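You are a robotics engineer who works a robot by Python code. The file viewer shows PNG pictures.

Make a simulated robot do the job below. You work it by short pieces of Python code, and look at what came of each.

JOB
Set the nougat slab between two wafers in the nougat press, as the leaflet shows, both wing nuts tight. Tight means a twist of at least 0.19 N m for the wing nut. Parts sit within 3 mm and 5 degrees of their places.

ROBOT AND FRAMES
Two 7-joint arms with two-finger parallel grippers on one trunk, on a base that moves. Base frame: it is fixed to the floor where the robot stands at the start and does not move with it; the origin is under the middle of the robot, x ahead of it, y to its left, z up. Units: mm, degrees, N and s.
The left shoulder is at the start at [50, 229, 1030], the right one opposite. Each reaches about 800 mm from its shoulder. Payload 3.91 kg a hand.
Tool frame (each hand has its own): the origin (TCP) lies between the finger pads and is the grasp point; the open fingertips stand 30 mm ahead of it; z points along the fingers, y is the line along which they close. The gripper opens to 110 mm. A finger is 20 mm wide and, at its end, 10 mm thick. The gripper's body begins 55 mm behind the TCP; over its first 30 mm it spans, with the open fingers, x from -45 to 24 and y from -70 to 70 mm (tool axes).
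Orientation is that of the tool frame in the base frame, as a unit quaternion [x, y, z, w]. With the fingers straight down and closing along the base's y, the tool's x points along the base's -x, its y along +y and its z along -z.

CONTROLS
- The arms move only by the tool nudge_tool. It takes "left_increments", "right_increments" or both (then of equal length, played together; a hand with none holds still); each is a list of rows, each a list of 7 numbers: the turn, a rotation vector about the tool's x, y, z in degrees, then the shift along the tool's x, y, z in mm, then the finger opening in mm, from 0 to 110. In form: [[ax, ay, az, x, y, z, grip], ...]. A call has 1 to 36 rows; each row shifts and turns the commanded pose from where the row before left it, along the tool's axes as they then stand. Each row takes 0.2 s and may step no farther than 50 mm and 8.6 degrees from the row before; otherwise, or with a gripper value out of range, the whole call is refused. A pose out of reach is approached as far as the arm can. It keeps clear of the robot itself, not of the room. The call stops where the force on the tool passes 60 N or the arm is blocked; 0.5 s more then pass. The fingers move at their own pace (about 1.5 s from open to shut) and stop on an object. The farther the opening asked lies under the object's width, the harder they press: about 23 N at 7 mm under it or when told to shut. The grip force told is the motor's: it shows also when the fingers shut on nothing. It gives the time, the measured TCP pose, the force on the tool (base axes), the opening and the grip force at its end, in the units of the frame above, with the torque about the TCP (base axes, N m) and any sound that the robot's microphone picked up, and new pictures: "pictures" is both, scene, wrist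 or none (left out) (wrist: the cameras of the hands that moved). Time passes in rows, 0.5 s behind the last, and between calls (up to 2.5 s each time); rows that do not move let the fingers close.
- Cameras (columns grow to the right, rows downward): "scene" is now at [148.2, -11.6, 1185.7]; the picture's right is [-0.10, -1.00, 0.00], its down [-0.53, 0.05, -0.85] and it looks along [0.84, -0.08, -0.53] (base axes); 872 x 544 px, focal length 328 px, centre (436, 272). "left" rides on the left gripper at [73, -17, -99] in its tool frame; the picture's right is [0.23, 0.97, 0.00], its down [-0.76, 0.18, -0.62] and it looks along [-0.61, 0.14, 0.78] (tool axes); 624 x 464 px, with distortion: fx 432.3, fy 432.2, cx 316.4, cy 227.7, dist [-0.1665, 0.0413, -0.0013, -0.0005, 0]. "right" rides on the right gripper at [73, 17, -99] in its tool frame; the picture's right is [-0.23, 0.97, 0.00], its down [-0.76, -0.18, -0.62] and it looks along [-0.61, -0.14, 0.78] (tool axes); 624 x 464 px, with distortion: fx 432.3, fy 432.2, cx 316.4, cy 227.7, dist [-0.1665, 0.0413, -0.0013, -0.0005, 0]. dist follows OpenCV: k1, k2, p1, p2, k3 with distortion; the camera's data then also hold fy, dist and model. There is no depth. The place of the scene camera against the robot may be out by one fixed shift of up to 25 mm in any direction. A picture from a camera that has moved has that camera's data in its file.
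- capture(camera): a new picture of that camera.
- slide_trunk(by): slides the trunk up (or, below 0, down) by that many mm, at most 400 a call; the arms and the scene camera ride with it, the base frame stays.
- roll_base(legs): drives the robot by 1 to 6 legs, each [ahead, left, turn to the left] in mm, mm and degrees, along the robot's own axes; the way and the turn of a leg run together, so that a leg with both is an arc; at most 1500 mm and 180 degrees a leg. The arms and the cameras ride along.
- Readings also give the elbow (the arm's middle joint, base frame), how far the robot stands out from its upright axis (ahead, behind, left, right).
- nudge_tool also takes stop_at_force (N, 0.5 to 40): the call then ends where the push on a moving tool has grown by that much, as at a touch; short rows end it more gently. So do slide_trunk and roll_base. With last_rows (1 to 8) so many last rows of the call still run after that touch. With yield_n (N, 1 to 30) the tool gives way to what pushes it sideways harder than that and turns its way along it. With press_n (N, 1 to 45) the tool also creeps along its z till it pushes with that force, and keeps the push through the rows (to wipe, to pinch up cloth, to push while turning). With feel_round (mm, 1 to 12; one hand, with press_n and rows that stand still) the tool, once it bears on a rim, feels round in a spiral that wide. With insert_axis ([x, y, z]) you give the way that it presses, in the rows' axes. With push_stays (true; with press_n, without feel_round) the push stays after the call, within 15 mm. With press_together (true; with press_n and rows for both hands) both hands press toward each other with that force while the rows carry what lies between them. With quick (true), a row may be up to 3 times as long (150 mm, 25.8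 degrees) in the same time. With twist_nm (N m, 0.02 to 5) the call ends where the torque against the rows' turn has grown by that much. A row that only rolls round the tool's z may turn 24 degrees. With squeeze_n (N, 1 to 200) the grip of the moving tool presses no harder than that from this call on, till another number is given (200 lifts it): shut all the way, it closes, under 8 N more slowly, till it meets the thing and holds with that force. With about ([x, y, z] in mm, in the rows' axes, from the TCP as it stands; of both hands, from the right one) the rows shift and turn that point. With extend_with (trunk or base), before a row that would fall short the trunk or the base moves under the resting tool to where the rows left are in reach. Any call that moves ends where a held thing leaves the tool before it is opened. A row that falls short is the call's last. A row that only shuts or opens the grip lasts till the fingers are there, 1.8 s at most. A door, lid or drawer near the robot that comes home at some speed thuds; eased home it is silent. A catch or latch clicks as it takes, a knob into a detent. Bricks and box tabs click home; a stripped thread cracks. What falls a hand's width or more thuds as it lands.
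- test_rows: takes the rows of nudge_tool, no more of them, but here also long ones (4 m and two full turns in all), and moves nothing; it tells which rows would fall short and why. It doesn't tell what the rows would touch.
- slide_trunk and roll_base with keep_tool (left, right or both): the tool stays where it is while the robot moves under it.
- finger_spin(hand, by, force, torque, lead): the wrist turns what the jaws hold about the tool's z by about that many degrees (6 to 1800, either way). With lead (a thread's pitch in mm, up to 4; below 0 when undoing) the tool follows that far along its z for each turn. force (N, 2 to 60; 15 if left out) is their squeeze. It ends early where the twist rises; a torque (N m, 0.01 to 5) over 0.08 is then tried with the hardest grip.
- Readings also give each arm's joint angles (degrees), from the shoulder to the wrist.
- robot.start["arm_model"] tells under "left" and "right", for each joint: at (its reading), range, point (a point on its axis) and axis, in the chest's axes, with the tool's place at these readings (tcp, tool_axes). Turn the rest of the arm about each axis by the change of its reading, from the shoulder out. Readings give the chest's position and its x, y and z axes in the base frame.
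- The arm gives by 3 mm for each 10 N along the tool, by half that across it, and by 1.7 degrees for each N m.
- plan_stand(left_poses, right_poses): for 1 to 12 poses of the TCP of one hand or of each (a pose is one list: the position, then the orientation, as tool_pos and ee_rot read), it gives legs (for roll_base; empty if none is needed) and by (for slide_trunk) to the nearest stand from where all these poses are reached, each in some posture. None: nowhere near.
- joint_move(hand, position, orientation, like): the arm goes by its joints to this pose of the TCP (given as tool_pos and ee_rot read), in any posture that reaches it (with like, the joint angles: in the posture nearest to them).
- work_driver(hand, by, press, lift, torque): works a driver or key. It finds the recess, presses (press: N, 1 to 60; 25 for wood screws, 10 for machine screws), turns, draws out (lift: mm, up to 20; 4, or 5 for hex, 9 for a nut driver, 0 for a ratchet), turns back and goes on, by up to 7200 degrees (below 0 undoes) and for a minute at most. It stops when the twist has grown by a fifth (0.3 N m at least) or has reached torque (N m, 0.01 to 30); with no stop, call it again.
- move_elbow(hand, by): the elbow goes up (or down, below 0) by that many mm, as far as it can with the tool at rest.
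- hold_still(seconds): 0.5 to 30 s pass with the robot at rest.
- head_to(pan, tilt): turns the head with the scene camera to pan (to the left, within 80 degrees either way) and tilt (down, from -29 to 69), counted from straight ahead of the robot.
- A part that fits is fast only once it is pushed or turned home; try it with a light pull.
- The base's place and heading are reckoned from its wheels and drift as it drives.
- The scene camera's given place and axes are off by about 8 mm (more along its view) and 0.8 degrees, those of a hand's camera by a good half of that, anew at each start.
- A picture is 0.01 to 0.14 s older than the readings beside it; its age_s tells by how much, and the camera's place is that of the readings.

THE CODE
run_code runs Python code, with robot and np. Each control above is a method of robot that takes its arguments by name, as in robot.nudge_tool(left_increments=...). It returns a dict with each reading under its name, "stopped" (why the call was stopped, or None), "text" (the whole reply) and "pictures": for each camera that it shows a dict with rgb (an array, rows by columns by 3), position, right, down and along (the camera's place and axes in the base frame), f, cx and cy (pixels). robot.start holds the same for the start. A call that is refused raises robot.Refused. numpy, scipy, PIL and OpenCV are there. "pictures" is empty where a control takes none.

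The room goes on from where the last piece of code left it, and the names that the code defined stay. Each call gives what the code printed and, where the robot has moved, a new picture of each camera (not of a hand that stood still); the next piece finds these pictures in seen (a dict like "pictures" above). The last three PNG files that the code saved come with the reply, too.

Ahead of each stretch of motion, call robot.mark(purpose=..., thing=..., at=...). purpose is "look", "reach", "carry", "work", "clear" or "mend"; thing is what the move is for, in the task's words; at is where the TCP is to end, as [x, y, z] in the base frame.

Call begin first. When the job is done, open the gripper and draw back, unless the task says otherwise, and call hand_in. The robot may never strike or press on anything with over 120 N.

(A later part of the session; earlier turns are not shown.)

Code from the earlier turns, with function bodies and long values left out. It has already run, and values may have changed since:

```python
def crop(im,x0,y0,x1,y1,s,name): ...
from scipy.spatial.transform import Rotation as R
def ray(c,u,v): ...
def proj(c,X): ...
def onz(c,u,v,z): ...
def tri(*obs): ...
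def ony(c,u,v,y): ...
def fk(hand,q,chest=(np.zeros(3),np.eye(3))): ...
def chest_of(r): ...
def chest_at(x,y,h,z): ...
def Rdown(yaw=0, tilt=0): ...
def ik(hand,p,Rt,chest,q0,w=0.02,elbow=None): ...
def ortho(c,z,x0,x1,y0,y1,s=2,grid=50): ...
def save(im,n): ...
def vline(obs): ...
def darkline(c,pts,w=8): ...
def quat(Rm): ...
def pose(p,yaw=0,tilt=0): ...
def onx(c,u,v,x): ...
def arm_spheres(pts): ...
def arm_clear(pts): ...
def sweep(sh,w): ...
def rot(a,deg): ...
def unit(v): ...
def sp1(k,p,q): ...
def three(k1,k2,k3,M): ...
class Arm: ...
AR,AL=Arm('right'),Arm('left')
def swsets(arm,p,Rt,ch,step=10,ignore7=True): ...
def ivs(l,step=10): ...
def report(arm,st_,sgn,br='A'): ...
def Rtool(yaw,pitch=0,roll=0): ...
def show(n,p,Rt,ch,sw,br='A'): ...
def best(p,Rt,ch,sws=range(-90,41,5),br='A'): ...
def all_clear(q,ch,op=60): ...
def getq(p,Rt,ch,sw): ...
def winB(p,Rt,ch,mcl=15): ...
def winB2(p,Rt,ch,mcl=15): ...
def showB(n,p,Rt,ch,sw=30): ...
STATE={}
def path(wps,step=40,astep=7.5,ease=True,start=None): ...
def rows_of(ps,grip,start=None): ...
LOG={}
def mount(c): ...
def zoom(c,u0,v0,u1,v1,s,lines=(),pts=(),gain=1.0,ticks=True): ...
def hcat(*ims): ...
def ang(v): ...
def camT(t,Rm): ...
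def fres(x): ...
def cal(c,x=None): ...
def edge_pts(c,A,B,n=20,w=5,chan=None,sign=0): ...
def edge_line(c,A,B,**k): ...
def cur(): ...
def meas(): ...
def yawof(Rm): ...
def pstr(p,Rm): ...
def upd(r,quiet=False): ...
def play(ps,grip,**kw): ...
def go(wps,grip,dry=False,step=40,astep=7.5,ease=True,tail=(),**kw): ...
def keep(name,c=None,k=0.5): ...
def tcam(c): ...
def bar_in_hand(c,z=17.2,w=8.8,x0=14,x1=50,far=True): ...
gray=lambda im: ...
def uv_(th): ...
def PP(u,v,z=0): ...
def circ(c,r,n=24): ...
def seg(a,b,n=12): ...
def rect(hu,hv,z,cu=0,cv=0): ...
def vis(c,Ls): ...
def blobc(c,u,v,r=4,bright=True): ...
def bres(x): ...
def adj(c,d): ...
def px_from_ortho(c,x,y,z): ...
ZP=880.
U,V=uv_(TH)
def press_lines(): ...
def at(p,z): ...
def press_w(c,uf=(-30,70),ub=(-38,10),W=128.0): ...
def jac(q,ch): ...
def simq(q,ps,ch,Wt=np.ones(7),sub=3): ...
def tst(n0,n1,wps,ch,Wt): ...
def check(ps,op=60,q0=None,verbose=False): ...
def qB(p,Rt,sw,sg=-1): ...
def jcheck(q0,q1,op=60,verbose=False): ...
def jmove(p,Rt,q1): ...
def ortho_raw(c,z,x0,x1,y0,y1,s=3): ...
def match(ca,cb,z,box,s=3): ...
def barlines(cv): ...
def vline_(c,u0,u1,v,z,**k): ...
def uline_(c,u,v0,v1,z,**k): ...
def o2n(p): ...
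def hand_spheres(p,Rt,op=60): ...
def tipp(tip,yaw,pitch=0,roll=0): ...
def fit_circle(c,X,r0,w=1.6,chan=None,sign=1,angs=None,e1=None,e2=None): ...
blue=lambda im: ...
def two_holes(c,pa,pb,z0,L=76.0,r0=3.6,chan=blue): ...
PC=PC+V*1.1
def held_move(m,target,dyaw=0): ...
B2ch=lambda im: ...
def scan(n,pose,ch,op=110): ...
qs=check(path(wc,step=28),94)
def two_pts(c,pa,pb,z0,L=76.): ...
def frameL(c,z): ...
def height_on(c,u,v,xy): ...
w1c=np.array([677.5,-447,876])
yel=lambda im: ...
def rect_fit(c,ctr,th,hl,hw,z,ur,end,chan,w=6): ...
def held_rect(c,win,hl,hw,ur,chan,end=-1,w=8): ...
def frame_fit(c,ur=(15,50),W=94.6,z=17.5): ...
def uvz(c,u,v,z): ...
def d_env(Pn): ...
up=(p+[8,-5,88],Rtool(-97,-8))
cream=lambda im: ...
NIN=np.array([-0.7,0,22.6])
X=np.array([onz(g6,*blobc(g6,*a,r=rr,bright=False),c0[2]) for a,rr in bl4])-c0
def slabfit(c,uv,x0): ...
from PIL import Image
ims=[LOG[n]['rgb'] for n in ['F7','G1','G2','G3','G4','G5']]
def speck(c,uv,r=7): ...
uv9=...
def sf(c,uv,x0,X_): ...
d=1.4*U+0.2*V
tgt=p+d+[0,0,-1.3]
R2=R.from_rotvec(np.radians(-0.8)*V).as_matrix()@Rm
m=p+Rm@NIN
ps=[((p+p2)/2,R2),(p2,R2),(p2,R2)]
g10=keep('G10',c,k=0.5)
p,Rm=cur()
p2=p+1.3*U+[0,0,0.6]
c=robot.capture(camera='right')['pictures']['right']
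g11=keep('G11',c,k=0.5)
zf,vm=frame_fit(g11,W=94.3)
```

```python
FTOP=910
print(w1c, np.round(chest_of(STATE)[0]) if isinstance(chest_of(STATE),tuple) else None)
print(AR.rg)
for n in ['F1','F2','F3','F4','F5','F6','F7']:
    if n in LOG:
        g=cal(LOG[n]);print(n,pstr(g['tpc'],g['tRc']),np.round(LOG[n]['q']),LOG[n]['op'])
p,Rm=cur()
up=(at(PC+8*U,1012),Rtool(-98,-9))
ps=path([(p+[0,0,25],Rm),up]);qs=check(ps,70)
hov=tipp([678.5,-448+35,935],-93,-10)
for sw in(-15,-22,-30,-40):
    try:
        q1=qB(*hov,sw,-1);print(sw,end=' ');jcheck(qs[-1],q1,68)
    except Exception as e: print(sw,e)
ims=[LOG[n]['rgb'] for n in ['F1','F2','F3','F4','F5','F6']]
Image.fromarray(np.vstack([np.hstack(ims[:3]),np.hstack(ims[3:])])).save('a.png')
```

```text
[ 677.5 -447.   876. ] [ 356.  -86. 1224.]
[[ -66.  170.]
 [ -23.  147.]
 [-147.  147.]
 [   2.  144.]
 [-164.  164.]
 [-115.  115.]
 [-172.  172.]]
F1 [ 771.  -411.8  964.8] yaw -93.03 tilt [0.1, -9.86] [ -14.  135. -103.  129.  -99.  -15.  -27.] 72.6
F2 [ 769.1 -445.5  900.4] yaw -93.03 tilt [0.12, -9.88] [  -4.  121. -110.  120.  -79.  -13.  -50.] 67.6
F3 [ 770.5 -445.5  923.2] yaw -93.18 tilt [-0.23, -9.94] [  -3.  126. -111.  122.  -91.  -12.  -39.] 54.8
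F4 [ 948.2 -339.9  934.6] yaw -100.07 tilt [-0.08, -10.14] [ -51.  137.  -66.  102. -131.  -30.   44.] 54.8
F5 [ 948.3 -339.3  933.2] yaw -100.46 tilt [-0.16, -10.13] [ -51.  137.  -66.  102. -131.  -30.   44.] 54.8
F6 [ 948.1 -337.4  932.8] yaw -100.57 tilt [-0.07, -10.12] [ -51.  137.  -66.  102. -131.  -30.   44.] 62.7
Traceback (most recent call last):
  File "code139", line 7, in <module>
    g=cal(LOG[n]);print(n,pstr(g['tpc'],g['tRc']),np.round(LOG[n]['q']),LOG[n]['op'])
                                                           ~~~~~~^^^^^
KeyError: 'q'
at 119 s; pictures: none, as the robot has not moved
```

```python
p,Rm=cur()
up=(at(PC+8*U,1005),Rtool(-98,-9))
ps=path([(p+[0,0,25],Rm),up]);qs=check(ps,70)
hov=tipp([678.5,-448+35,935],-93,-10)
for sw in(-15,-22,-30,-40):
    try:
        q1=qB(*hov,sw,-1);print(sw,end=' ');jcheck(qs[-1],q1,68)
    except Exception as e: print(sw,e)
# by rows alone
ps2=path([(p+[0,0,25],Rm),tipp([900,-360,975],-97,-10),hov]);qs2=check(ps2,70,verbose=True)
ims=[LOG[n]['rgb'] for n in ['F1','F2','F3','F4','F5','F6']]
Image.fromarray(np.vstack([np.hstack(ims[:3]),np.hstack(ims[3:])])).save('a.png')
```

```text
rows 4 hand [195. 127. 118.] arm [209. 139. 102.] margins [ 59.  12.  71.  39. 124.  79.  99.] end q [  2. 135. -76. 105. -37.  36. -73.] sw 12 maxstep 4.0
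-15 joint path clear [117. 128.  28.  30.] dev 39 lowest 960 tilt 11 q1 [   9.  139. -126.  140.  -46.  -12.  -99.]
-22 joint path clear [115. 128.  29.  24.] dev 46 lowest 955 tilt 13 q1 [   2.  135. -123.  140.  -59.  -17.  -83.]
-30 joint path clear [114. 128.  29.  17.] dev 52 lowest 949 tilt 14 q1 [  -7.  131. -120.  140.  -66.  -24.  -73.]
-40 joint path clear [114. 128.  28.   9.] dev 58 lowest 941 tilt 16 q1 [ -20.  127. -113.  140.  -70.  -33.  -66.]
[ 948. -340.  946.] [ -7. 127. -73. 102. -40.  28. -66.] 7 [195. 127. 128.] [220. 139. 102.]
[ 941. -343.  975.] [ -3. 132. -75. 105. -38.  31. -68.] 8 [192. 135. 124.] [218. 147. 108.]
[ 916. -350.  999.] [  2. 138. -80. 111. -39.  30. -73.] 9 [185. 160.  95.] [209. 173. 103.]
[ 883. -360. 1005.] [  4. 142. -85. 117. -40.  26. -75.] 7 [175. 194.  74.] [198. 207.  85.]
[ 848. -369. 1004.] [  6. 144. -90. 123. -42.  22. -78.] 6 [165. 229.  61.] [187. 242.  65.]
[ 813. -378. 1001.] [  7. 146. -96. 128. -45.  16. -80.] 3 [156. 264.  44.] [178. 277.  53.]
[ 779. -386.  996.] [   7.  147. -102.  133.  -48.   11.  -82.] 0 [147. 298.  20.] [168. 311.  52.]
[ 745. -394.  988.] [   6.  146. -109.  136.  -51.    3.  -84.] -5 [139. 332.   9.] [159. 345.  61.]
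[ 711. -401.  978.] [   6.  143. -117.  139.  -53.   -5.  -86.] -11 [131. 366.  17.] [151. 341.  78.]
[ 688. -406.  969.] [   5.  139. -122.  140.  -54.  -12.  -88.] -16 [125. 389.  29.] [145. 328.  92.]
[ 679. -408.  965.] [   5.  137. -124.  140.  -54.  -15.  -89.] -19 [123. 398.  34.] [143. 323.  98.]
rows 11 hand [123. 127.   9.] arm [143. 139.  52.] margins [ 59.   0.  23.   4. 110.  84.  83.] end q [   5.  137. -124.  140.  -54.  -15.  -89.] sw -19 maxstep 9.0
at 119 s; pictures: a.png
```

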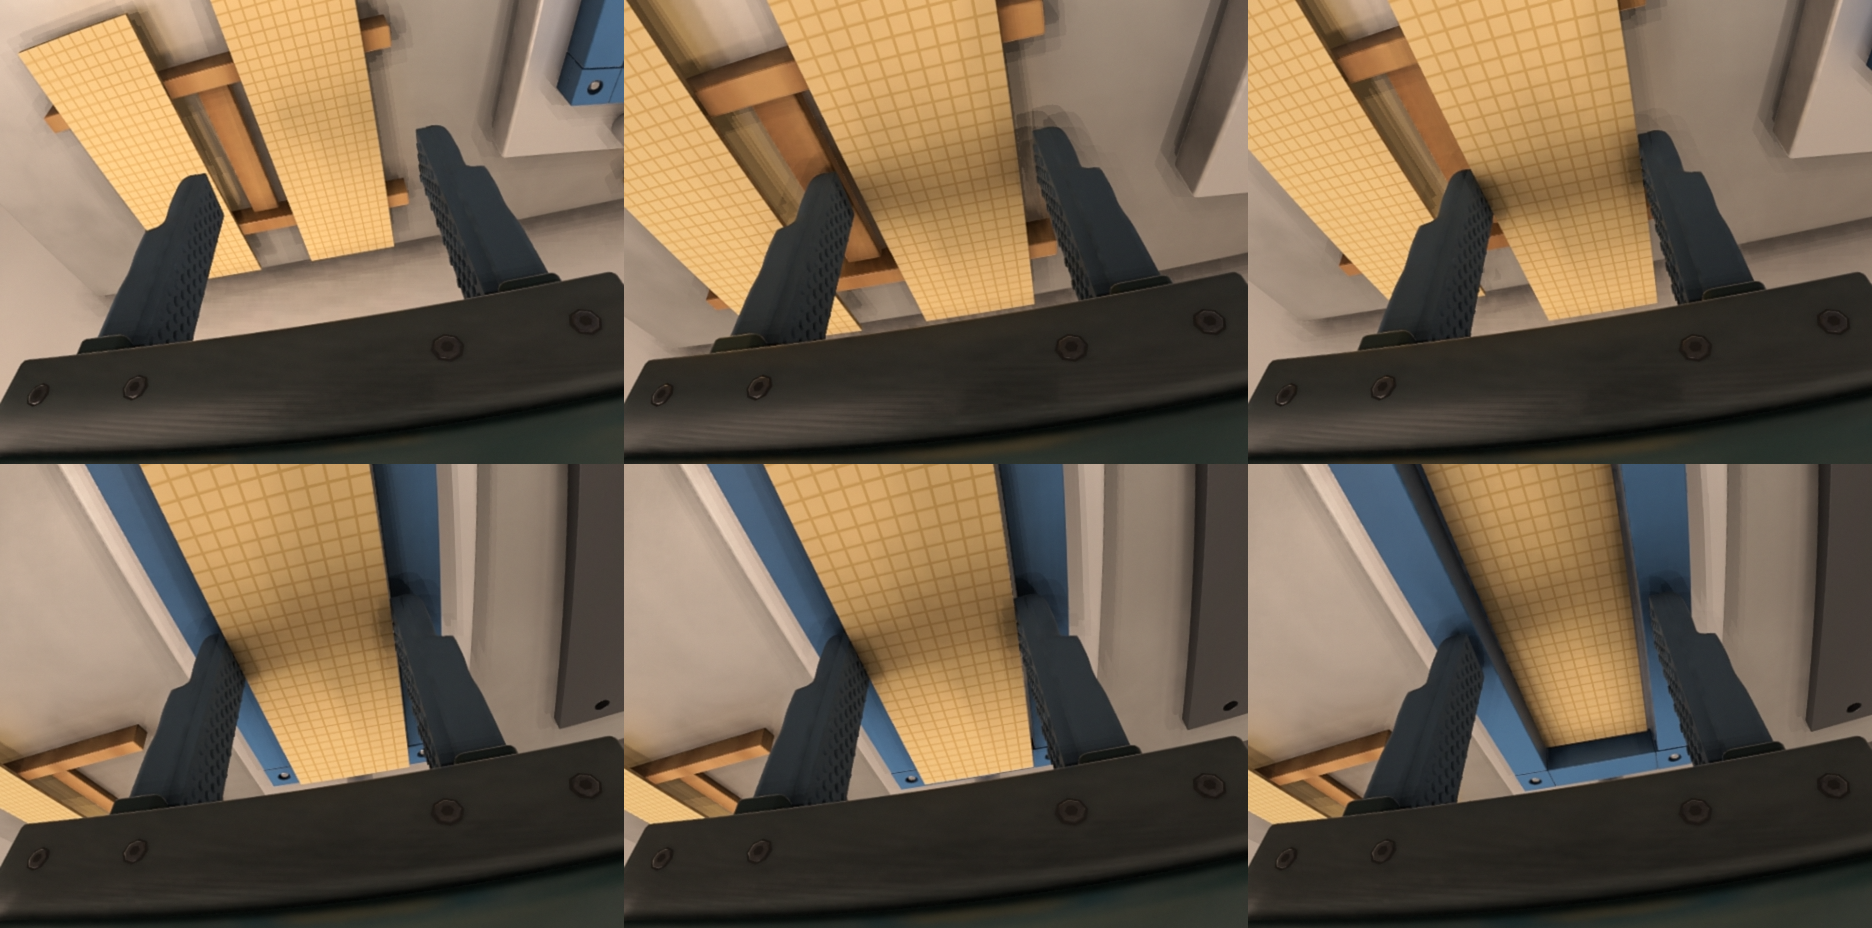

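```python
p,Rm=cur()
hov=tipp([678.5,-448+30,930],-93,-10)
wps=[(p+[0,0,24],Rm),tipp([900,-375,940],-98,-10),tipp([790,-425,935],-95,-10),hov]
ps2=path(wps);qs2=check(ps2,70,verbose=True)
gr=tipp([678.5,-448,871.5],-93,-10)
ps3=path([tipp([678.5,-445,895],-93,-10),gr],start=hov,step=20);qs3=check(ps3,68,q0=qs2[-1],verbose=True)
back=[tipp([678.5,-448,890],-93,-10),tipp([780,-430,925],-95,-10),tipp([875,-375,936],-98,-10),tipp(PP(1,-0.5,38),-100.3,-10)]
ps4=path(back,start=gr);qs4=check(ps4,55,q0=qs3[-1],verbose=True)
```

```text
[ 948. -340.  948.] [ -7. 128. -73. 103. -40.  28. -66.] 7 [195. 127. 128.] [220. 139. 103.]
[ 930. -352.  966.] [ -2. 131. -78. 107. -39.  28. -70.] 7 [182. 146. 115.] [208. 158.  99.]
[ 897. -372.  970.] [  3. 134. -86. 112. -40.  24. -75.] 6 [162. 179.  94.] [186. 191.  86.]
[ 864. -392.  969.] [  6. 136. -93. 116. -41.  19. -78.] 4 [142. 212.  81.] [165. 224.  76.]
[ 830. -410.  967.] [   9.  137. -101.  120.  -43.   15.  -82.] 2 [123. 245.  77.] [146. 258.  75.]
[ 794. -420.  965.] [  11.  139. -107.  124.  -46.   10.  -85.] -1 [113. 282.  66.] [135. 295.  74.]
[ 755. -420.  963.] [  10.  139. -113.  130.  -48.    3.  -87.] -5 [112. 321.  43.] [134. 334.  75.]
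[ 717. -418.  961.] [   9.  139. -119.  135.  -50.   -5.  -89.] -11 [114. 360.  32.] [134. 334.  85.]
[ 690. -415.  960.] [   8.  137. -124.  138.  -52.  -11.  -91.] -16 [116. 387.  34.] [136. 329.  95.]
[ 679. -413.  960.] [   8.  136. -126.  139.  -52.  -14.  -92.] -18 [118. 398.  37.] [138. 325. 100.]
rows 10 hand [112. 127.  32.] arm [134. 139.  74.] margins [ 59.   8.  21.   5. 112.  87.  80.] end q [   8.  136. -126.  139.  -52.  -14.  -92.] sw -18 maxstep 8.0
[ 679. -419.  955.] [   9.  135. -127.  138.  -52.  -14.  -92.] -18 [112. 398.  40.] [132. 325. 102.]
[ 679. -428.  946.] [  11.  133. -129.  135.  -53.  -15.  -92.] -19 [102. 398.  47.] [122. 322. 106.]
[ 679. -437.  932.] [  13.  130. -131.  133.  -53.  -16.  -92.] -20 [ 93. 397.  54.] [113. 315. 107.]
[ 679. -441.  917.] [  14.  126. -132.  131.  -51.  -18.  -92.] -22 [ 89. 397.  56.] [109. 304. 104.]
[ 679. -443.  906.] [  15.  123. -133.  130.  -50.  -20.  -92.] -24 [ 88. 397.  57.] [108. 296. 100.]
[ 679. -443.  901.] [  15.  122. -133.  129.  -49.  -21.  -92.] -25 [ 88. 397.  57.] [108. 293.  98.]
rows 6 hand [ 88. 397.  40.] arm [108. 293.  98.] margins [ 75.  12.  14.   6. 111.  94.  80.] end q [  15.  122. -133.  129.  -49.  -21.  -92.] sw -25 maxstep 4.0
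[ 679. -443.  917.] [  15.  126. -133.  131.  -52.  -18.  -92.] -22 [ 88. 397.  58.] [108. 305. 106.]
[ 698. -440.  936.] [  14.  132. -128.  131.  -53.  -11.  -90.] -16 [ 91. 378.  54.] [111. 323. 104.]
[ 731. -435.  946.] [  13.  136. -120.  129.  -52.   -3.  -87.] -9 [ 96. 345.  52.] [117. 330.  90.]
[ 765. -429.  952.] [  12.  137. -114.  126.  -49.    4.  -85.] -5 [103. 311.  59.] [125. 324.  79.]
[ 797. -418.  957.] [  10.  137. -107.  123.  -47.    9.  -82.] -1 [114. 278.  71.] [136. 291.  71.]
[ 827. -401.  962.] [  7. 137. -99. 121. -45.  13. -79.] 1 [132. 249.  67.] [155. 261.  65.]
[ 856. -381.  965.] [  4. 136. -92. 119. -43.  17. -75.] 3 [152. 220.  68.] [175. 233.  64.]
[ 886. -365.  965.] [  1. 134. -85. 115. -41.  21. -72.] 5 [168. 189.  81.] [193. 202.  74.]
[ 918. -351.  958.] [ -2. 131. -79. 109. -40.  25. -69.] 6 [182. 158. 103.] [208. 170.  89.]
[ 939. -342.  951.] [ -4. 129. -76. 104. -40.  28. -67.] 8 [191. 136. 120.] [214. 149.  98.]
[ 949. -339.  948.] [ -5. 127. -74. 102. -39.  29. -67.] 8 [195. 127. 129.] [215. 139. 103.]
rows 11 hand [ 88. 127.  52.] arm [108. 139.  64.] margins [ 61.  10.  14.  13. 111.  86.  80.] end q [ -5. 127. -74. 102. -39.  29. -67.] sw 8 maxstep 8.0
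at 119 s; pictures: none, as the robot has not moved
```

```python
p,Rm=cur()
up=p+[0,0,30]-4*V
robot.mark(purpose='clear',thing='nougat slab',at=[float(a) for a in up])
ps=[(p+[0,0,1.0],Rm),(p+[0,0,2.5],Rm),(p+[0,0,6],Rm),(p+[0,0,17],Rm),(up,Rm)]
r=play(ps,[60,66,68,68,68])
```

```text
t 120.0 | meas [ 942.3 -341.3  957.8] yaw -100.46 tilt [-0.32, -10.57] F [0.1, 0.3, -0.2] T [-0.03, 0.05, 0.0] open 67.5 gf 0.0
  q [ -5. 130. -74. 105. -39.  28. -66.] el [799.9, -284.0, 1405.6] sw 7 cl [218. 146. 102. 181.] chz 1222.2
   right joints allow a turn about the tool's z of: [320.0, -120.0]
at 120 s; pictures: scene, right
```

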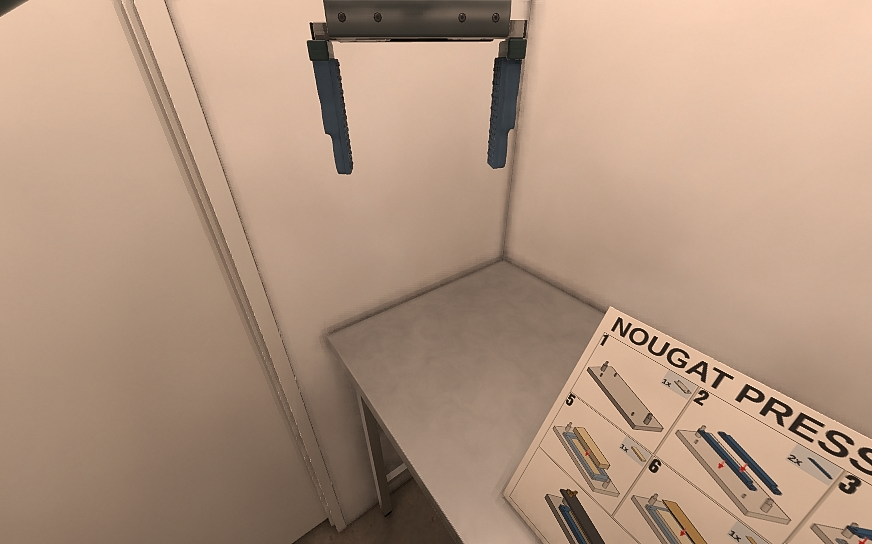

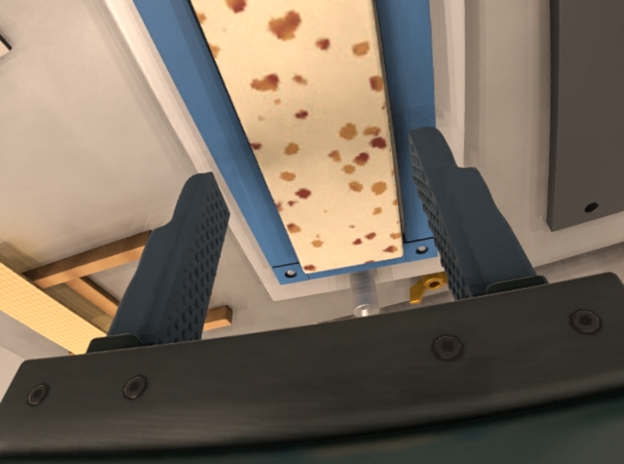

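```python
h0=keep('H0',k=1)
zf,vm=frame_fit(h0,W=94.3);print(' end',uline_(h0,-106.5,-45,-34,zf-ZP,w=3))
uvh=speck(h0,proj(h0,X+PC+[0,0,29])[:12],6)
xh=sf(h0,uvh,[0,0,28,0,0,0],X[:12])
for zt in (27,28,29):
    e=uline_(h0,-87.5,-12,12,zt,w=4,chan=cream) ;a=vline_(h0,5,40,27,zt,w=6,chan=cream);b=vline_(h0,5,40,-27,zt,w=6,chan=cream)
    print(zt,'far edge',e,'sides',a,b,'w',(a[0]+a[1]-b[0]-b[1])/2)
hov=tipp([678.5,-448+30,930],-93,-10)
robot.mark(purpose='reach',thing='second wafer',at=[678.5,-443,901])
r=go([tipp([880,-385,938],-98,-10),tipp([785,-425,935],-95,-10),hov],68)
```

```text
H0 settled [ 945.2 -340.2  958.6] yaw -100.49 tilt [-0.45, -10.62] | cmd [ 944.4 -339.6  960.4] yaw -100.56 tilt [-0.11, -11.02]
frame top z 898.95 vmid -0.22 ang 79.71 79.66
 end [-107.35, -107.25, -9.68, 0.03]
slab u,v,z,roll,pitch,yaw [-1.49, -0.14, 27.47, 0.54, -0.09, -0.18] rms 0.37
27 far edge [-89.81, -88.86, -7.92, 0.49] sides [26.9, 27.24, 79.25, 0.04] [-27.23, -26.86, 79.21, 0.02] w 54.115
28 far edge [-88.45, -87.49, -7.89, 0.47] sides [26.81, 27.15, 79.25, 0.05] [-26.93, -26.56, 79.21, 0.02] w 53.724999999999994
29 far edge [-87.07, -86.12, -7.92, 0.47] sides [26.67, 27.06, 79.15, 0.05] [-26.62, -26.26, 79.21, 0.03] w 53.30500000000001
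rows 10 hand [112. 143.  32.] arm [133. 156.  73.] margins [ 63.   7.  21.   5. 111.  88.  80.] end q [   7.  137. -126.  139.  -53.  -14.  -92.] sw -18 maxstep 7.0
t 122.4 | meas [ 674.5 -410.8  959.4] yaw -93.44 tilt [-0.22, -9.98] F [0.9, -0.2, 0.7] T [-0.01, 0.03, -0.02] open 67.5 gf 0.0
  q [   6.  136. -126.  140.  -54.  -16.  -90.] el [748.9, -316.1, 1430.5] sw -19 cl [139. 321. 101. 240.] chz 1222.2
   right joints allow a turn about the tool's z of: [350.0, -110.0]
at 122 s; pictures: scene, right
```

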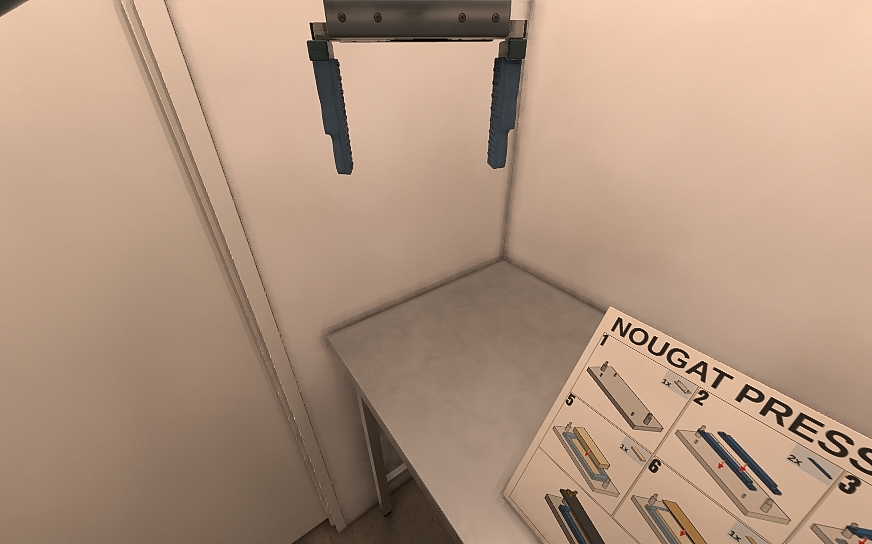

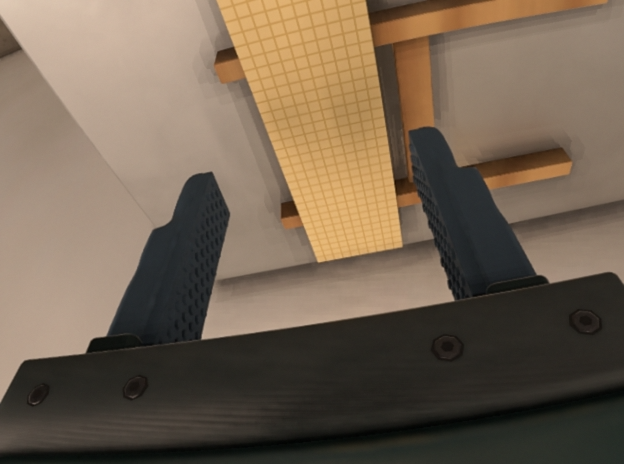

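```python
h1=keep('H1',k=1)
for z in(874.5,875.6,877):
    wc,wth,ww=rect_fit(h1,at([678.5,-448],z),87,88.6,27.57,z,(-50,45),-1,yel,w=9)
for z in(875.6,):
    wc,wth,ww=rect_fit(h1,at(wc,z),wth,88.6,27.57,z,(-50,45),-1,yel,w=5)
for n in['F1','F2']:
    g=cal(LOG[n]);print(n);rect_fit(g,at([770,-450],875.6),87,88.6,27.57,875.6,(-50,40),-1,yel,w=9)
u_,v_=uv_(wth)
Image.fromarray(zoom(h1,180,0,460,300,3,lines=[np.array([wc+a*88.6*u_+b*27.57*v_ for a,b in[(.6,1),(-1,1),(-1,-1),(.6,-1)]])])).save('a.png')
```

```text
H1 settled [ 675.1 -410.9  958.8] yaw -93.46 tilt [-0.2, -10.0] | cmd [ 678.8 -412.8  959.5] yaw -93.00 tilt [0.0, -10.0]
z 874.5 centre [ 676.8 -448.7  874.5] ang 86.89 86.91 w 55.33 end ang -2.98 sd 0.03 0.02 0.0
z 875.6 centre [ 677.  -447.3  875.6] ang 86.9 86.89 w 54.96 end ang -2.82 sd 0.02 0.03 0.04
z 877 centre [ 677.2 -445.5  877. ] ang 86.89 86.9 w 54.51 end ang -2.95 sd 0.03 0.02 0.05
z 875.6 centre [ 677.  -447.3  875.6] ang 86.9 86.92 w 54.97 end ang -2.87 sd 0.03 0.02 0.04
F1
z 875.6 centre [ 767.9 -452.6  875.6] ang 86.89 86.86 w 55.31 end ang -2.82 sd 0.04 0.03 0.06
F2
z 875.6 centre [ 769.1 -452.2  875.6] ang 86.93 86.85 w 55.20 end ang -2.66 sd 0.05 0.04 0.04
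at 122 s; pictures: a.png
```

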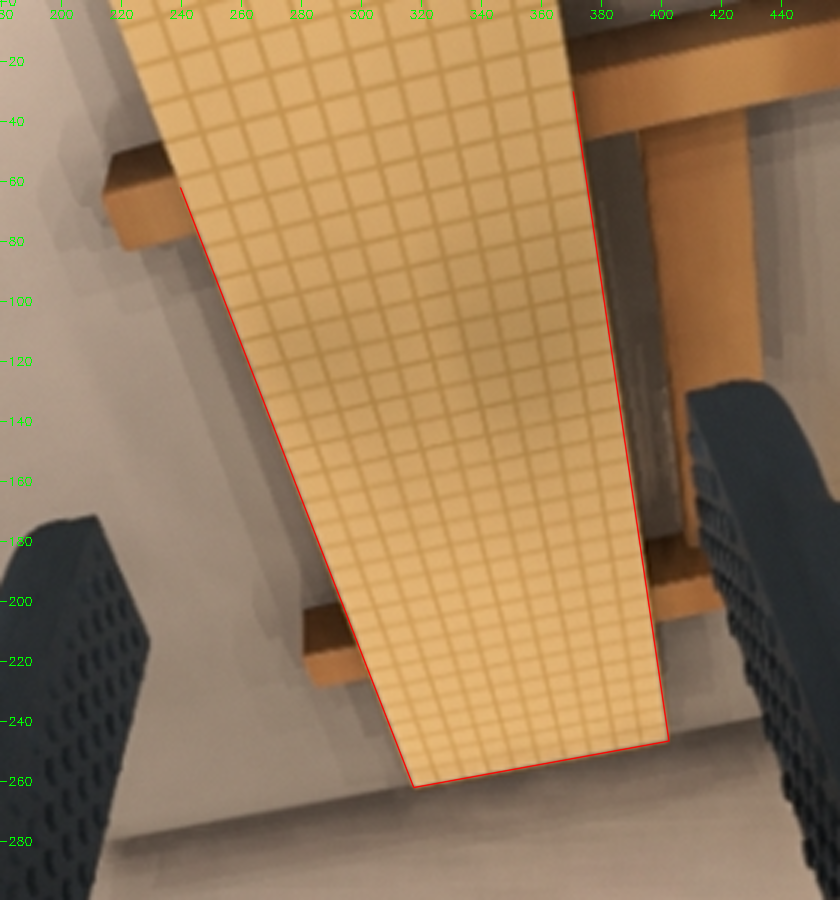

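```python
gr=tipp([677.3,-448,871.8],-93.1,-10)
robot.mark(purpose='reach',thing='second wafer',at=[float(a) for a in gr[0]])
r=go([tipp([677.3,-445,893],-93.1,-10),gr],68,step=18)
```

```text
rows 6 hand [ 88. 398.  40.] arm [108. 289.  97.] margins [ 73.  12.  15.   5. 110.  93.  82.] end q [  13.  122. -132.  130.  -51.  -22.  -90.] sw -26 maxstep 4.0
t 124.0 | meas [ 676.3 -442.4  902.8] yaw -92.89 tilt [0.39, -10.24] F [-0.2, -0.5, -0.2] T [-0.01, 0.01, -0.03] open 67.5 gf 0.0
  q [  13.  122. -133.  130.  -51.  -21.  -90.] el [780.1, -352.7, 1370.0] sw -25 cl [107. 290.  98. 183.] chz 1222.3
   right joints allow a turn about the tool's z of: [360.0, -100.0]
at 124 s; pictures: scene, right
```

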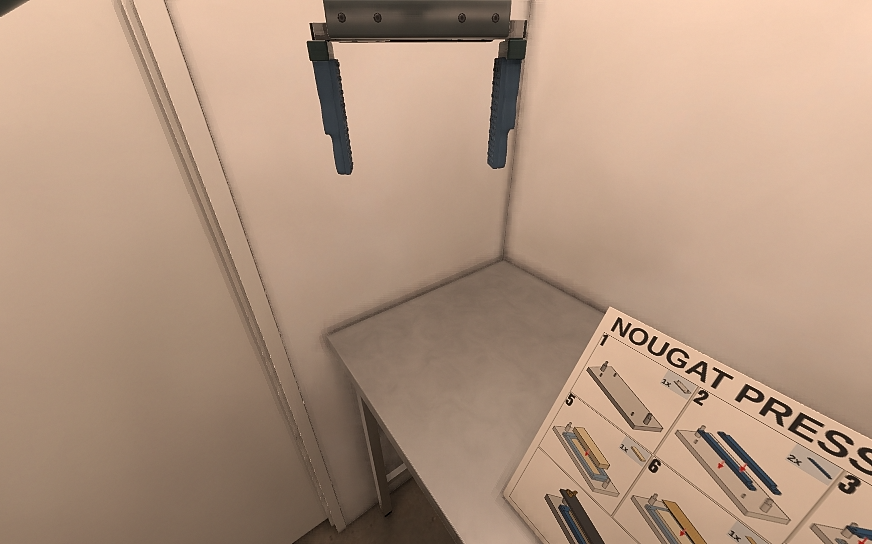

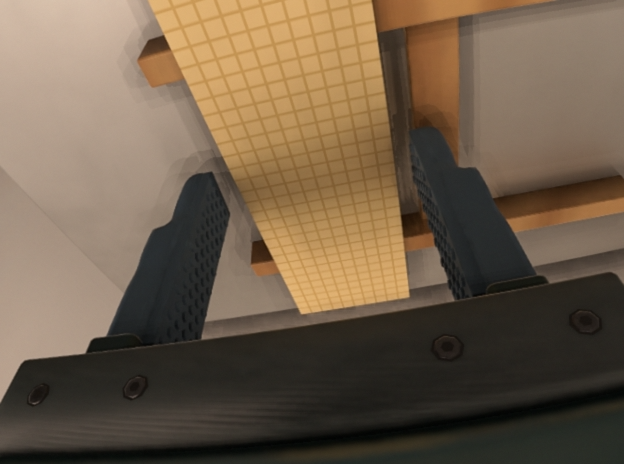

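```python
h2=keep('H2',k=1)
def wafer_in(c,z0,ctr,th,W=55.15):
    z=z0
    for _ in range(3):
        wc_,th_,w_=rect_fit(c,at(ctr,z),th,88.6,W/2,z,(-40,40),-1,yel,w=7);ctr,th=wc_,th_;zz=z;z=z+(c['position'][2]-z)*(1-W/w_)
    print('in tool',np.round(c['tRc'].T@(wc_-c['tpc']),2),'dyaw',round(th_-180-yawof(c['tRc']),2));return wc_,th_
wc,wth=wafer_in(h2,875.3,wc,wth)
_=wafer_in(cal(LOG['F2']),875.6,[769,-452],87)
_=wafer_in(cal(LOG['F3']),898,[770,-452],87)
```

```text
H2 settled [ 679.3 -442.   902.6] yaw -92.92 tilt [0.38, -10.1] | cmd [ 677.6 -442.8  901.3] yaw -93.10 tilt [-0.0, -10.0]
z 875.3 centre [ 679.1 -446.9  875.3] ang 87.23 87.39 w 54.96 end ang -2.59 sd 0.04 0.02 0.04
z 874.9038405373183 centre [ 679.4 -447.6  874.9] ang 86.83 86.87 w 55.45 end ang -2.76 sd 0.03 0.03 0.04
z 875.5072673012077 centre [ 679.6 -446.6  875.5] ang 86.84 86.86 w 55.15 end ang -2.7 sd 0.02 0.03 0.04
in tool [ 0.3  0.7 27.5] dyaw -0.23
z 875.6 centre [ 769.1 -452.2  875.6] ang 86.91 86.89 w 55.21 end ang -2.67 sd 0.05 0.03 0.04
z 875.7178025469103 centre [ 769.2 -452.   875.7] ang 86.91 86.87 w 55.15 end ang -2.63 sd 0.04 0.03 0.05
z 875.718271019139 centre [ 769.2 -452.   875.7] ang 86.91 86.89 w 55.15 end ang -2.64 sd 0.04 0.02 0.05
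in tool [-2.2  0.4 25.4] dyaw -0.07
z 898 centre [ 770.1 -452.   898. ] ang 86.87 86.81 w 55.50 end ang -2.95 sd 0.03 0.07 0.04
z 898.6982089252143 centre [ 770.3 -450.9  898.7] ang 86.86 86.81 w 55.15 end ang -2.95 sd 0.02 0.07 0.05
z 898.7007985011389 centre [ 770.3 -450.9  898.7] ang 86.88 86.8 w 55.13 end ang -2.99 sd 0.04 0.05 0.05
in tool [-1.1 -0.  25. ] dyaw 0.02
at 124 s; pictures: none, as the robot has not moved
```

```python
p,Rm=cur()
p2=p+[0.4,0.2,-1.7]
robot.mark(purpose='reach',thing='second wafer',at=[float(a) for a in p2])
r=play([(p2,Rm),(p2,Rm),(p2,Rm)],[66,62,0],squeeze_n=3)
```

```text
t 125.6 | meas [ 679.1 -443.3  901. ] yaw -92.90 tilt [0.31, -10.15] F [-1.1, 0.5, -0.2] T [0.04, -0.01, -0.02] open 54.6 gf 4.9
  q [  14.  121. -133.  129.  -51.  -21.  -90.] el [780.8, -351.2, 1362.9] sw -25 cl [106. 288.  97. 181.] chz 1222.3
   right joints allow a turn about the tool's z of: [360.0, -100.0]
at 126 s; pictures: scene, right
```

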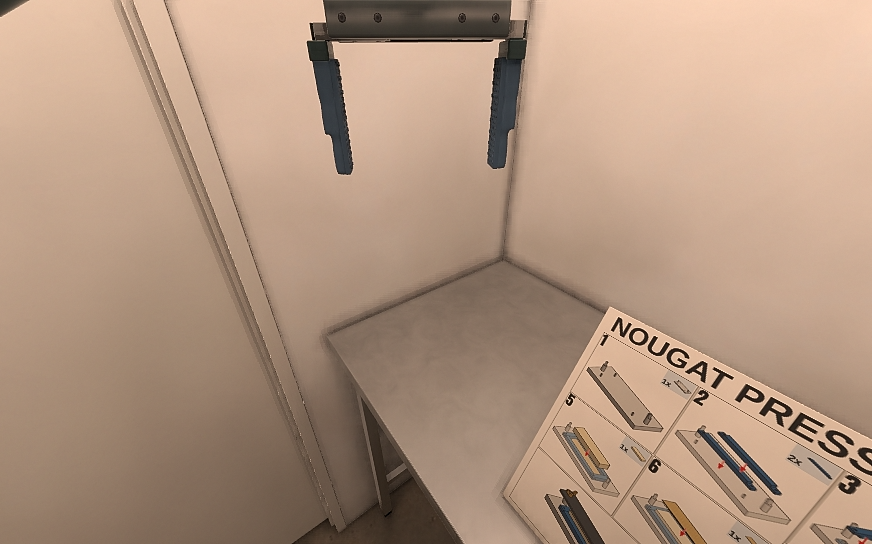

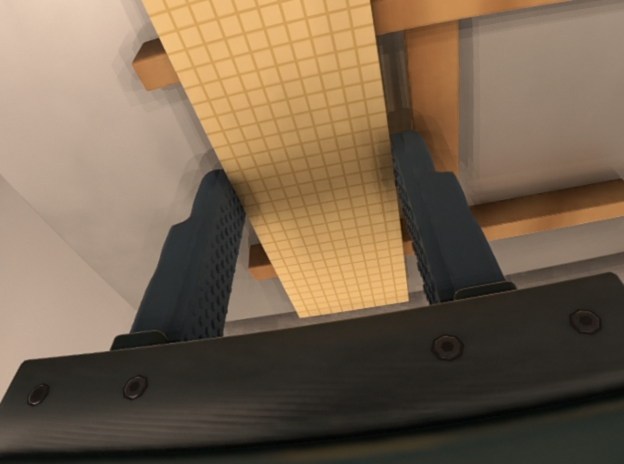

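```python
h3=keep('H3',k=1)
wc,wth=wafer_in(h3,875.5,wc,wth)
WIN2=h3['tRc'].T@(wc-h3['tpc'])
p,Rm=cur()
robot.mark(purpose='carry',thing='second wafer',at=[float(a) for a in tipp(PP(1,-0.5,27),-100.3,-10)[0]])
r=go([(p+[1,0,20],Rm)],0,step=8)
```

```text
H3 settled [ 679.5 -443.1  900. ] yaw -92.88 tilt [0.51, -10.11] | cmd [ 679.7 -441.8  900.9] yaw -92.92 tilt [0.38, -10.1]
z 875.5 centre [ 679.1 -446.8  875.5] ang 86.8 86.82 w 55.03 end ang -2.38 sd 0.04 0.02 0.05
z 875.2608182556176 centre [ 679.  -447.2  875.3] ang 86.79 86.83 w 55.14 end ang -2.45 sd 0.07 0.01 0.04
z 875.2487703653527 centre [ 679.  -447.2  875.2] ang 86.8 86.82 w 55.13 end ang -2.43 sd 0.07 0.02 0.04
in tool [ 0.3 -0.  25.1] dyaw -0.31
rows 5 hand [ 88. 395.  57.] arm [108. 290.  96.] margins [ 79.  20.  15.  13. 111.  95.  82.] end q [  13.  127. -131.  131.  -53.  -17.  -90.] sw -22 maxstep 2.0
t 126.9 | meas [ 679.1 -442.7  920.4] yaw -92.90 tilt [0.31, -10.15] F [-0.6, 0.7, -0.6] T [0.0, 0.03, 0.02] open 54.6 gf 4.8
  q [  13.  127. -132.  131.  -54.  -18.  -89.] el [765.9, -346.0, 1386.3] sw -22 cl [107. 303. 105. 201.] chz 1222.3
   right joints allow a turn about the tool's z of: [360.0, -110.0]
at 127 s; pictures: scene, right
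```

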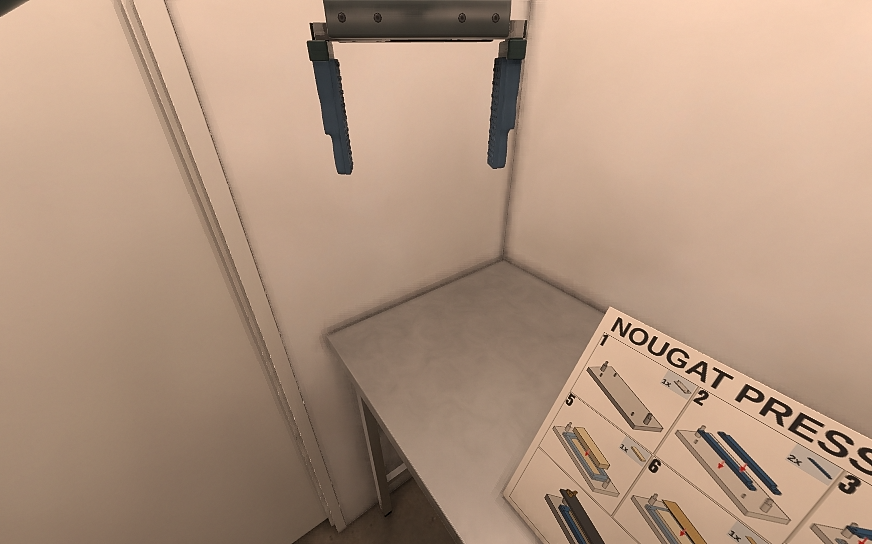

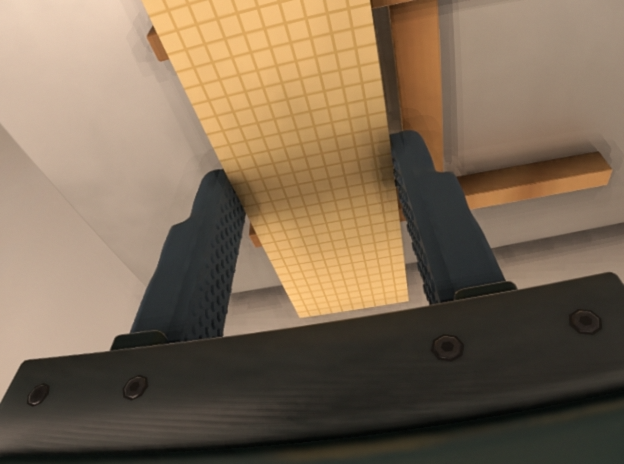

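```python
h4=keep('H4',k=0.5)
Rt_=Rtool(-100.0,-10.1,0.45)
print(pstr(np.zeros(3),Rt_))
tg=PP(0.5,-0.3,41)   # wafer top
pe=tg-Rt_@WIN2
wps=[tipp([770,-432,928],-95,-10.1,0.45),tipp([870,-372,940],-98,-10.1,0.45),(pe,Rt_)]
ps=path(wps,step=35)
for p_,R_ in ps:
    m=p_+R_@WIN2;a=R_@np.array([np.cos(np.radians(10)),0,-np.sin(np.radians(10))]);b=R_[:,1]
    P_=np.array([m+s*a+t*b for s in np.linspace(-89,89,19) for t in(-28,0,28)])
    print(np.round(m),np.round(d_env(P_).min(0)))
r=go(wps,0,step=35)
```

```text
H4 settled [ 680.1 -442.4  920.7] yaw -92.81 tilt [0.51, -10.1] | cmd [ 680.5 -443.1  920. ] yaw -92.88 tilt [0.51, -10.11]
[0. 0. 0.] yaw -100.00 tilt [0.45, -10.1]
[ 693. -446.  902.] [ 30. 414.  89.  44.]
[ 718. -443.  915.] [ 34. 389.  89.  56.]
[ 747. -437.  927.] [ 41. 358.  92.  68.]
[ 778. -428.  934.] [ 50. 327. 100.  76.]
[ 806. -413.  939.] [ 66. 298. 109.  59.]
[ 832. -394.  943.] [ 86. 271. 122.  43.]
[ 860. -376.  945.] [104. 243. 142.  35.]
[ 889. -363.  943.] [118. 212. 168.  23.]
[ 919. -353.  934.] [129. 182. 197.  23.]
[ 939. -347.  925.] [136. 161. 219.  15.]
[ 948. -345.  921.] [138. 152. 228.  11.]
rows 11 hand [ 89. 126.  54.] arm [109. 138.  60.] margins [ 63.   9.  19.  13. 110.  85.  84.] end q [ -3. 127. -74. 102. -42.  30. -65.] sw 10 maxstep 8.0
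t 129.5 | meas [ 945.9 -339.6  948.5] yaw -99.58 tilt [0.28, -10.28] F [0.2, -0.2, 0.1] T [0.0, 0.0, 0.02] open 54.6 gf 4.3
  q [ -4. 128. -74. 103. -40.  29. -67.] el [805.0, -288.0, 1396.7] sw 8 cl [213. 141. 102. 173.] chz 1222.1
   right joints allow a turn about the tool's z of: [320.0, -120.0]
at 130 s; pictures: scene, right
```

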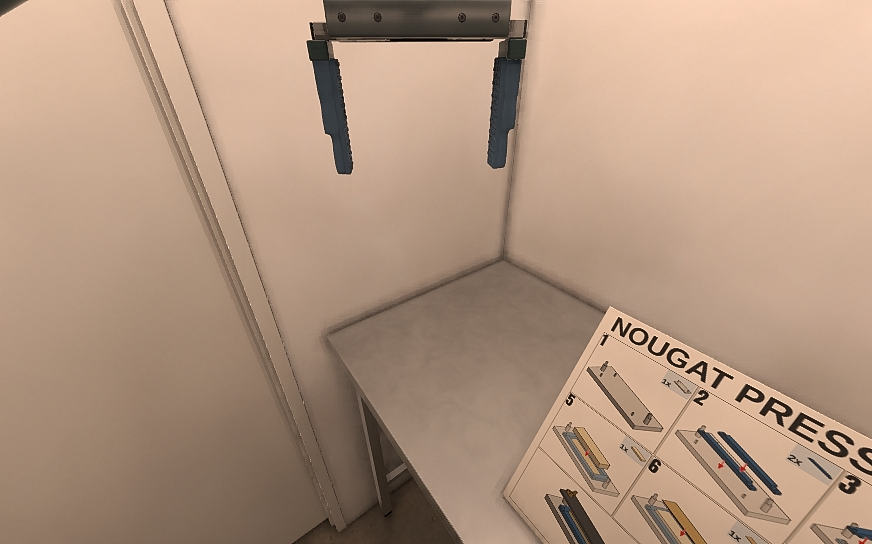

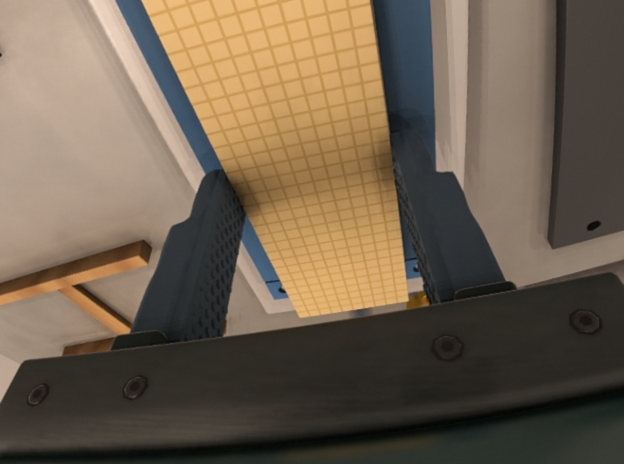

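```python
h5=keep('H5',k=1)
zf,vm=frame_fit(h5,W=94.3);e=uline_(h5,-107,-45.5,-39,zf-ZP,w=3);print(' end',e, uline_(h5,-107,35,42,zf-ZP,w=3))
m=h5['tpc']+h5['tRc']@WIN2
wc,wth=wafer_in(h5,m[2],m,80.2)
print('wafer uvz',np.round([(wc-PC)@U,(wc-PC)@V,wc[2]],2),wth,'pred',np.round([(m-PC)@U,(m-PC)@V,m[2]],2))
Image.fromarray(zoom(h5,240,230,450,335,5)).save('a.png')
```

```text
H5 settled [ 948.3 -339.8  948.8] yaw -99.64 tilt [0.36, -10.14] | cmd [ 948.7 -340.7  945.7] yaw -100.00 tilt [0.45, -10.1]
frame top z 898.58 vmid -0.28 ang 79.53 79.7
 end [-106.29, -106.57, -12.67, 0.07] [-106.18, -106.65, -13.99, 0.06]
z 924.0568095785331 centre [ 947.5 -343.9  924.1] ang 80.1 79.98 w 55.22 end ang -9.54 sd 0.03 0.04 0.05
z 924.1954321720583 centre [ 947.5 -343.7  924.2] ang 80.1 79.98 w 55.11 end ang -9.46 sd 0.07 0.07 0.04
z 924.1104443973725 centre [ 947.5 -343.9  924.1] ang 80.11 79.98 w 55.14 end ang -9.49 sd 0.07 0.07 0.07
in tool [ 0.3  0.  25. ] dyaw -0.32
wafer uvz [  1.3  -0.7 924.1] 80.045 pred [  1.3  -0.8 924.1]
at 130 s; pictures: a.png
```

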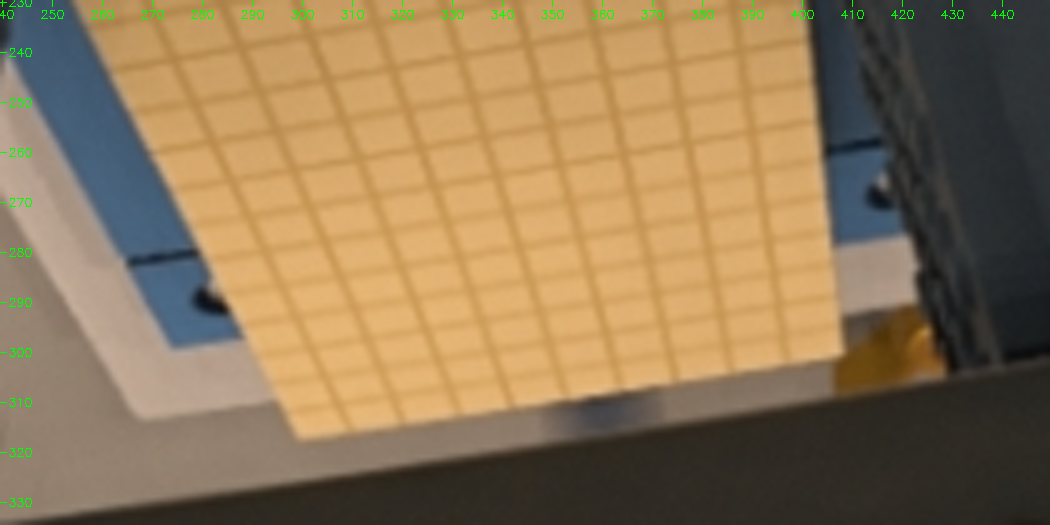

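```python
p2,R2=held_move(wc,wc+0.45*V-0.1*U,-0.4)
robot.mark(purpose='carry',thing='second wafer',at=[float(a) for a in p2+[0,0,-13.3]])
ps=[(p2+[0,0,-z],R2) for z in(2,5.5,8,9.7,11,12.2,13.3)]
r=play(ps,0,stop_at_force=2.5)
c=robot.capture(camera='right')['pictures']['right']
h6=keep('H6',c,k=1)
zf,vm=frame_fit(h6,W=94.3);e=uline_(h6,-107,-45.5,-39,zf-ZP,w=3);print(' end',e)
m=h6['tpc']+h6['tRc']@WIN2
wc,wth=wafer_in(h6,m[2],m,79.7)
print('wafer uvz',np.round([(wc-PC)@U,(wc-PC)@V,wc[2]],2),wth)
```

```text
t 131.5 | meas [ 947.2 -340.3  935.9] yaw -99.99 tilt [0.33, -10.21] F [0.1, 0.0, 0.0] T [0.0, 0.01, -0.01] open 54.6 gf 5.0
  q [ -6. 126. -74. 102. -40.  28. -66.] el [813.8, -288.2, 1387.5] sw 7 cl [212. 139.  99. 161.] chz 1222.1
   right joints allow a turn about the tool's z of: [320.0, -120.0] | stopped in row 7 (right hand): the force on the tool changed by as much as was asked; the commanded pose now lies on the row's line, as far along as the tool got
H6 settled [ 948.5 -339.8  936.3] yaw -100.05 tilt [0.43, -10.14] | cmd [ 947.2 -340.3  935.9] yaw -99.99 tilt [0.33, -10.21]
frame top z 899.09 vmid -1.26 ang 79.62 79.8
 end [-106.23, -106.24, -10.23, 0.0]
z 911.5729537429847 centre [ 947.6 -343.9  911.6] ang 79.69 79.65 w 55.31 end ang -9.76 sd 0.03 0.09 0.06
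z 911.8939259166871 centre [ 947.7 -343.4  911.9] ang 79.69 79.66 w 55.16 end ang -9.78 sd 0.02 0.09 0.07
z 911.9059900210751 centre [ 947.7 -343.3  911.9] ang 79.68 79.65 w 55.15 end ang -9.71 sd 0.04 0.09 0.07
in tool [ 0.8  0.  24.6] dyaw -0.28
wafer uvz [  1.9  -0.6 911.9] 79.665
at 131 s; pictures: scene, right
```

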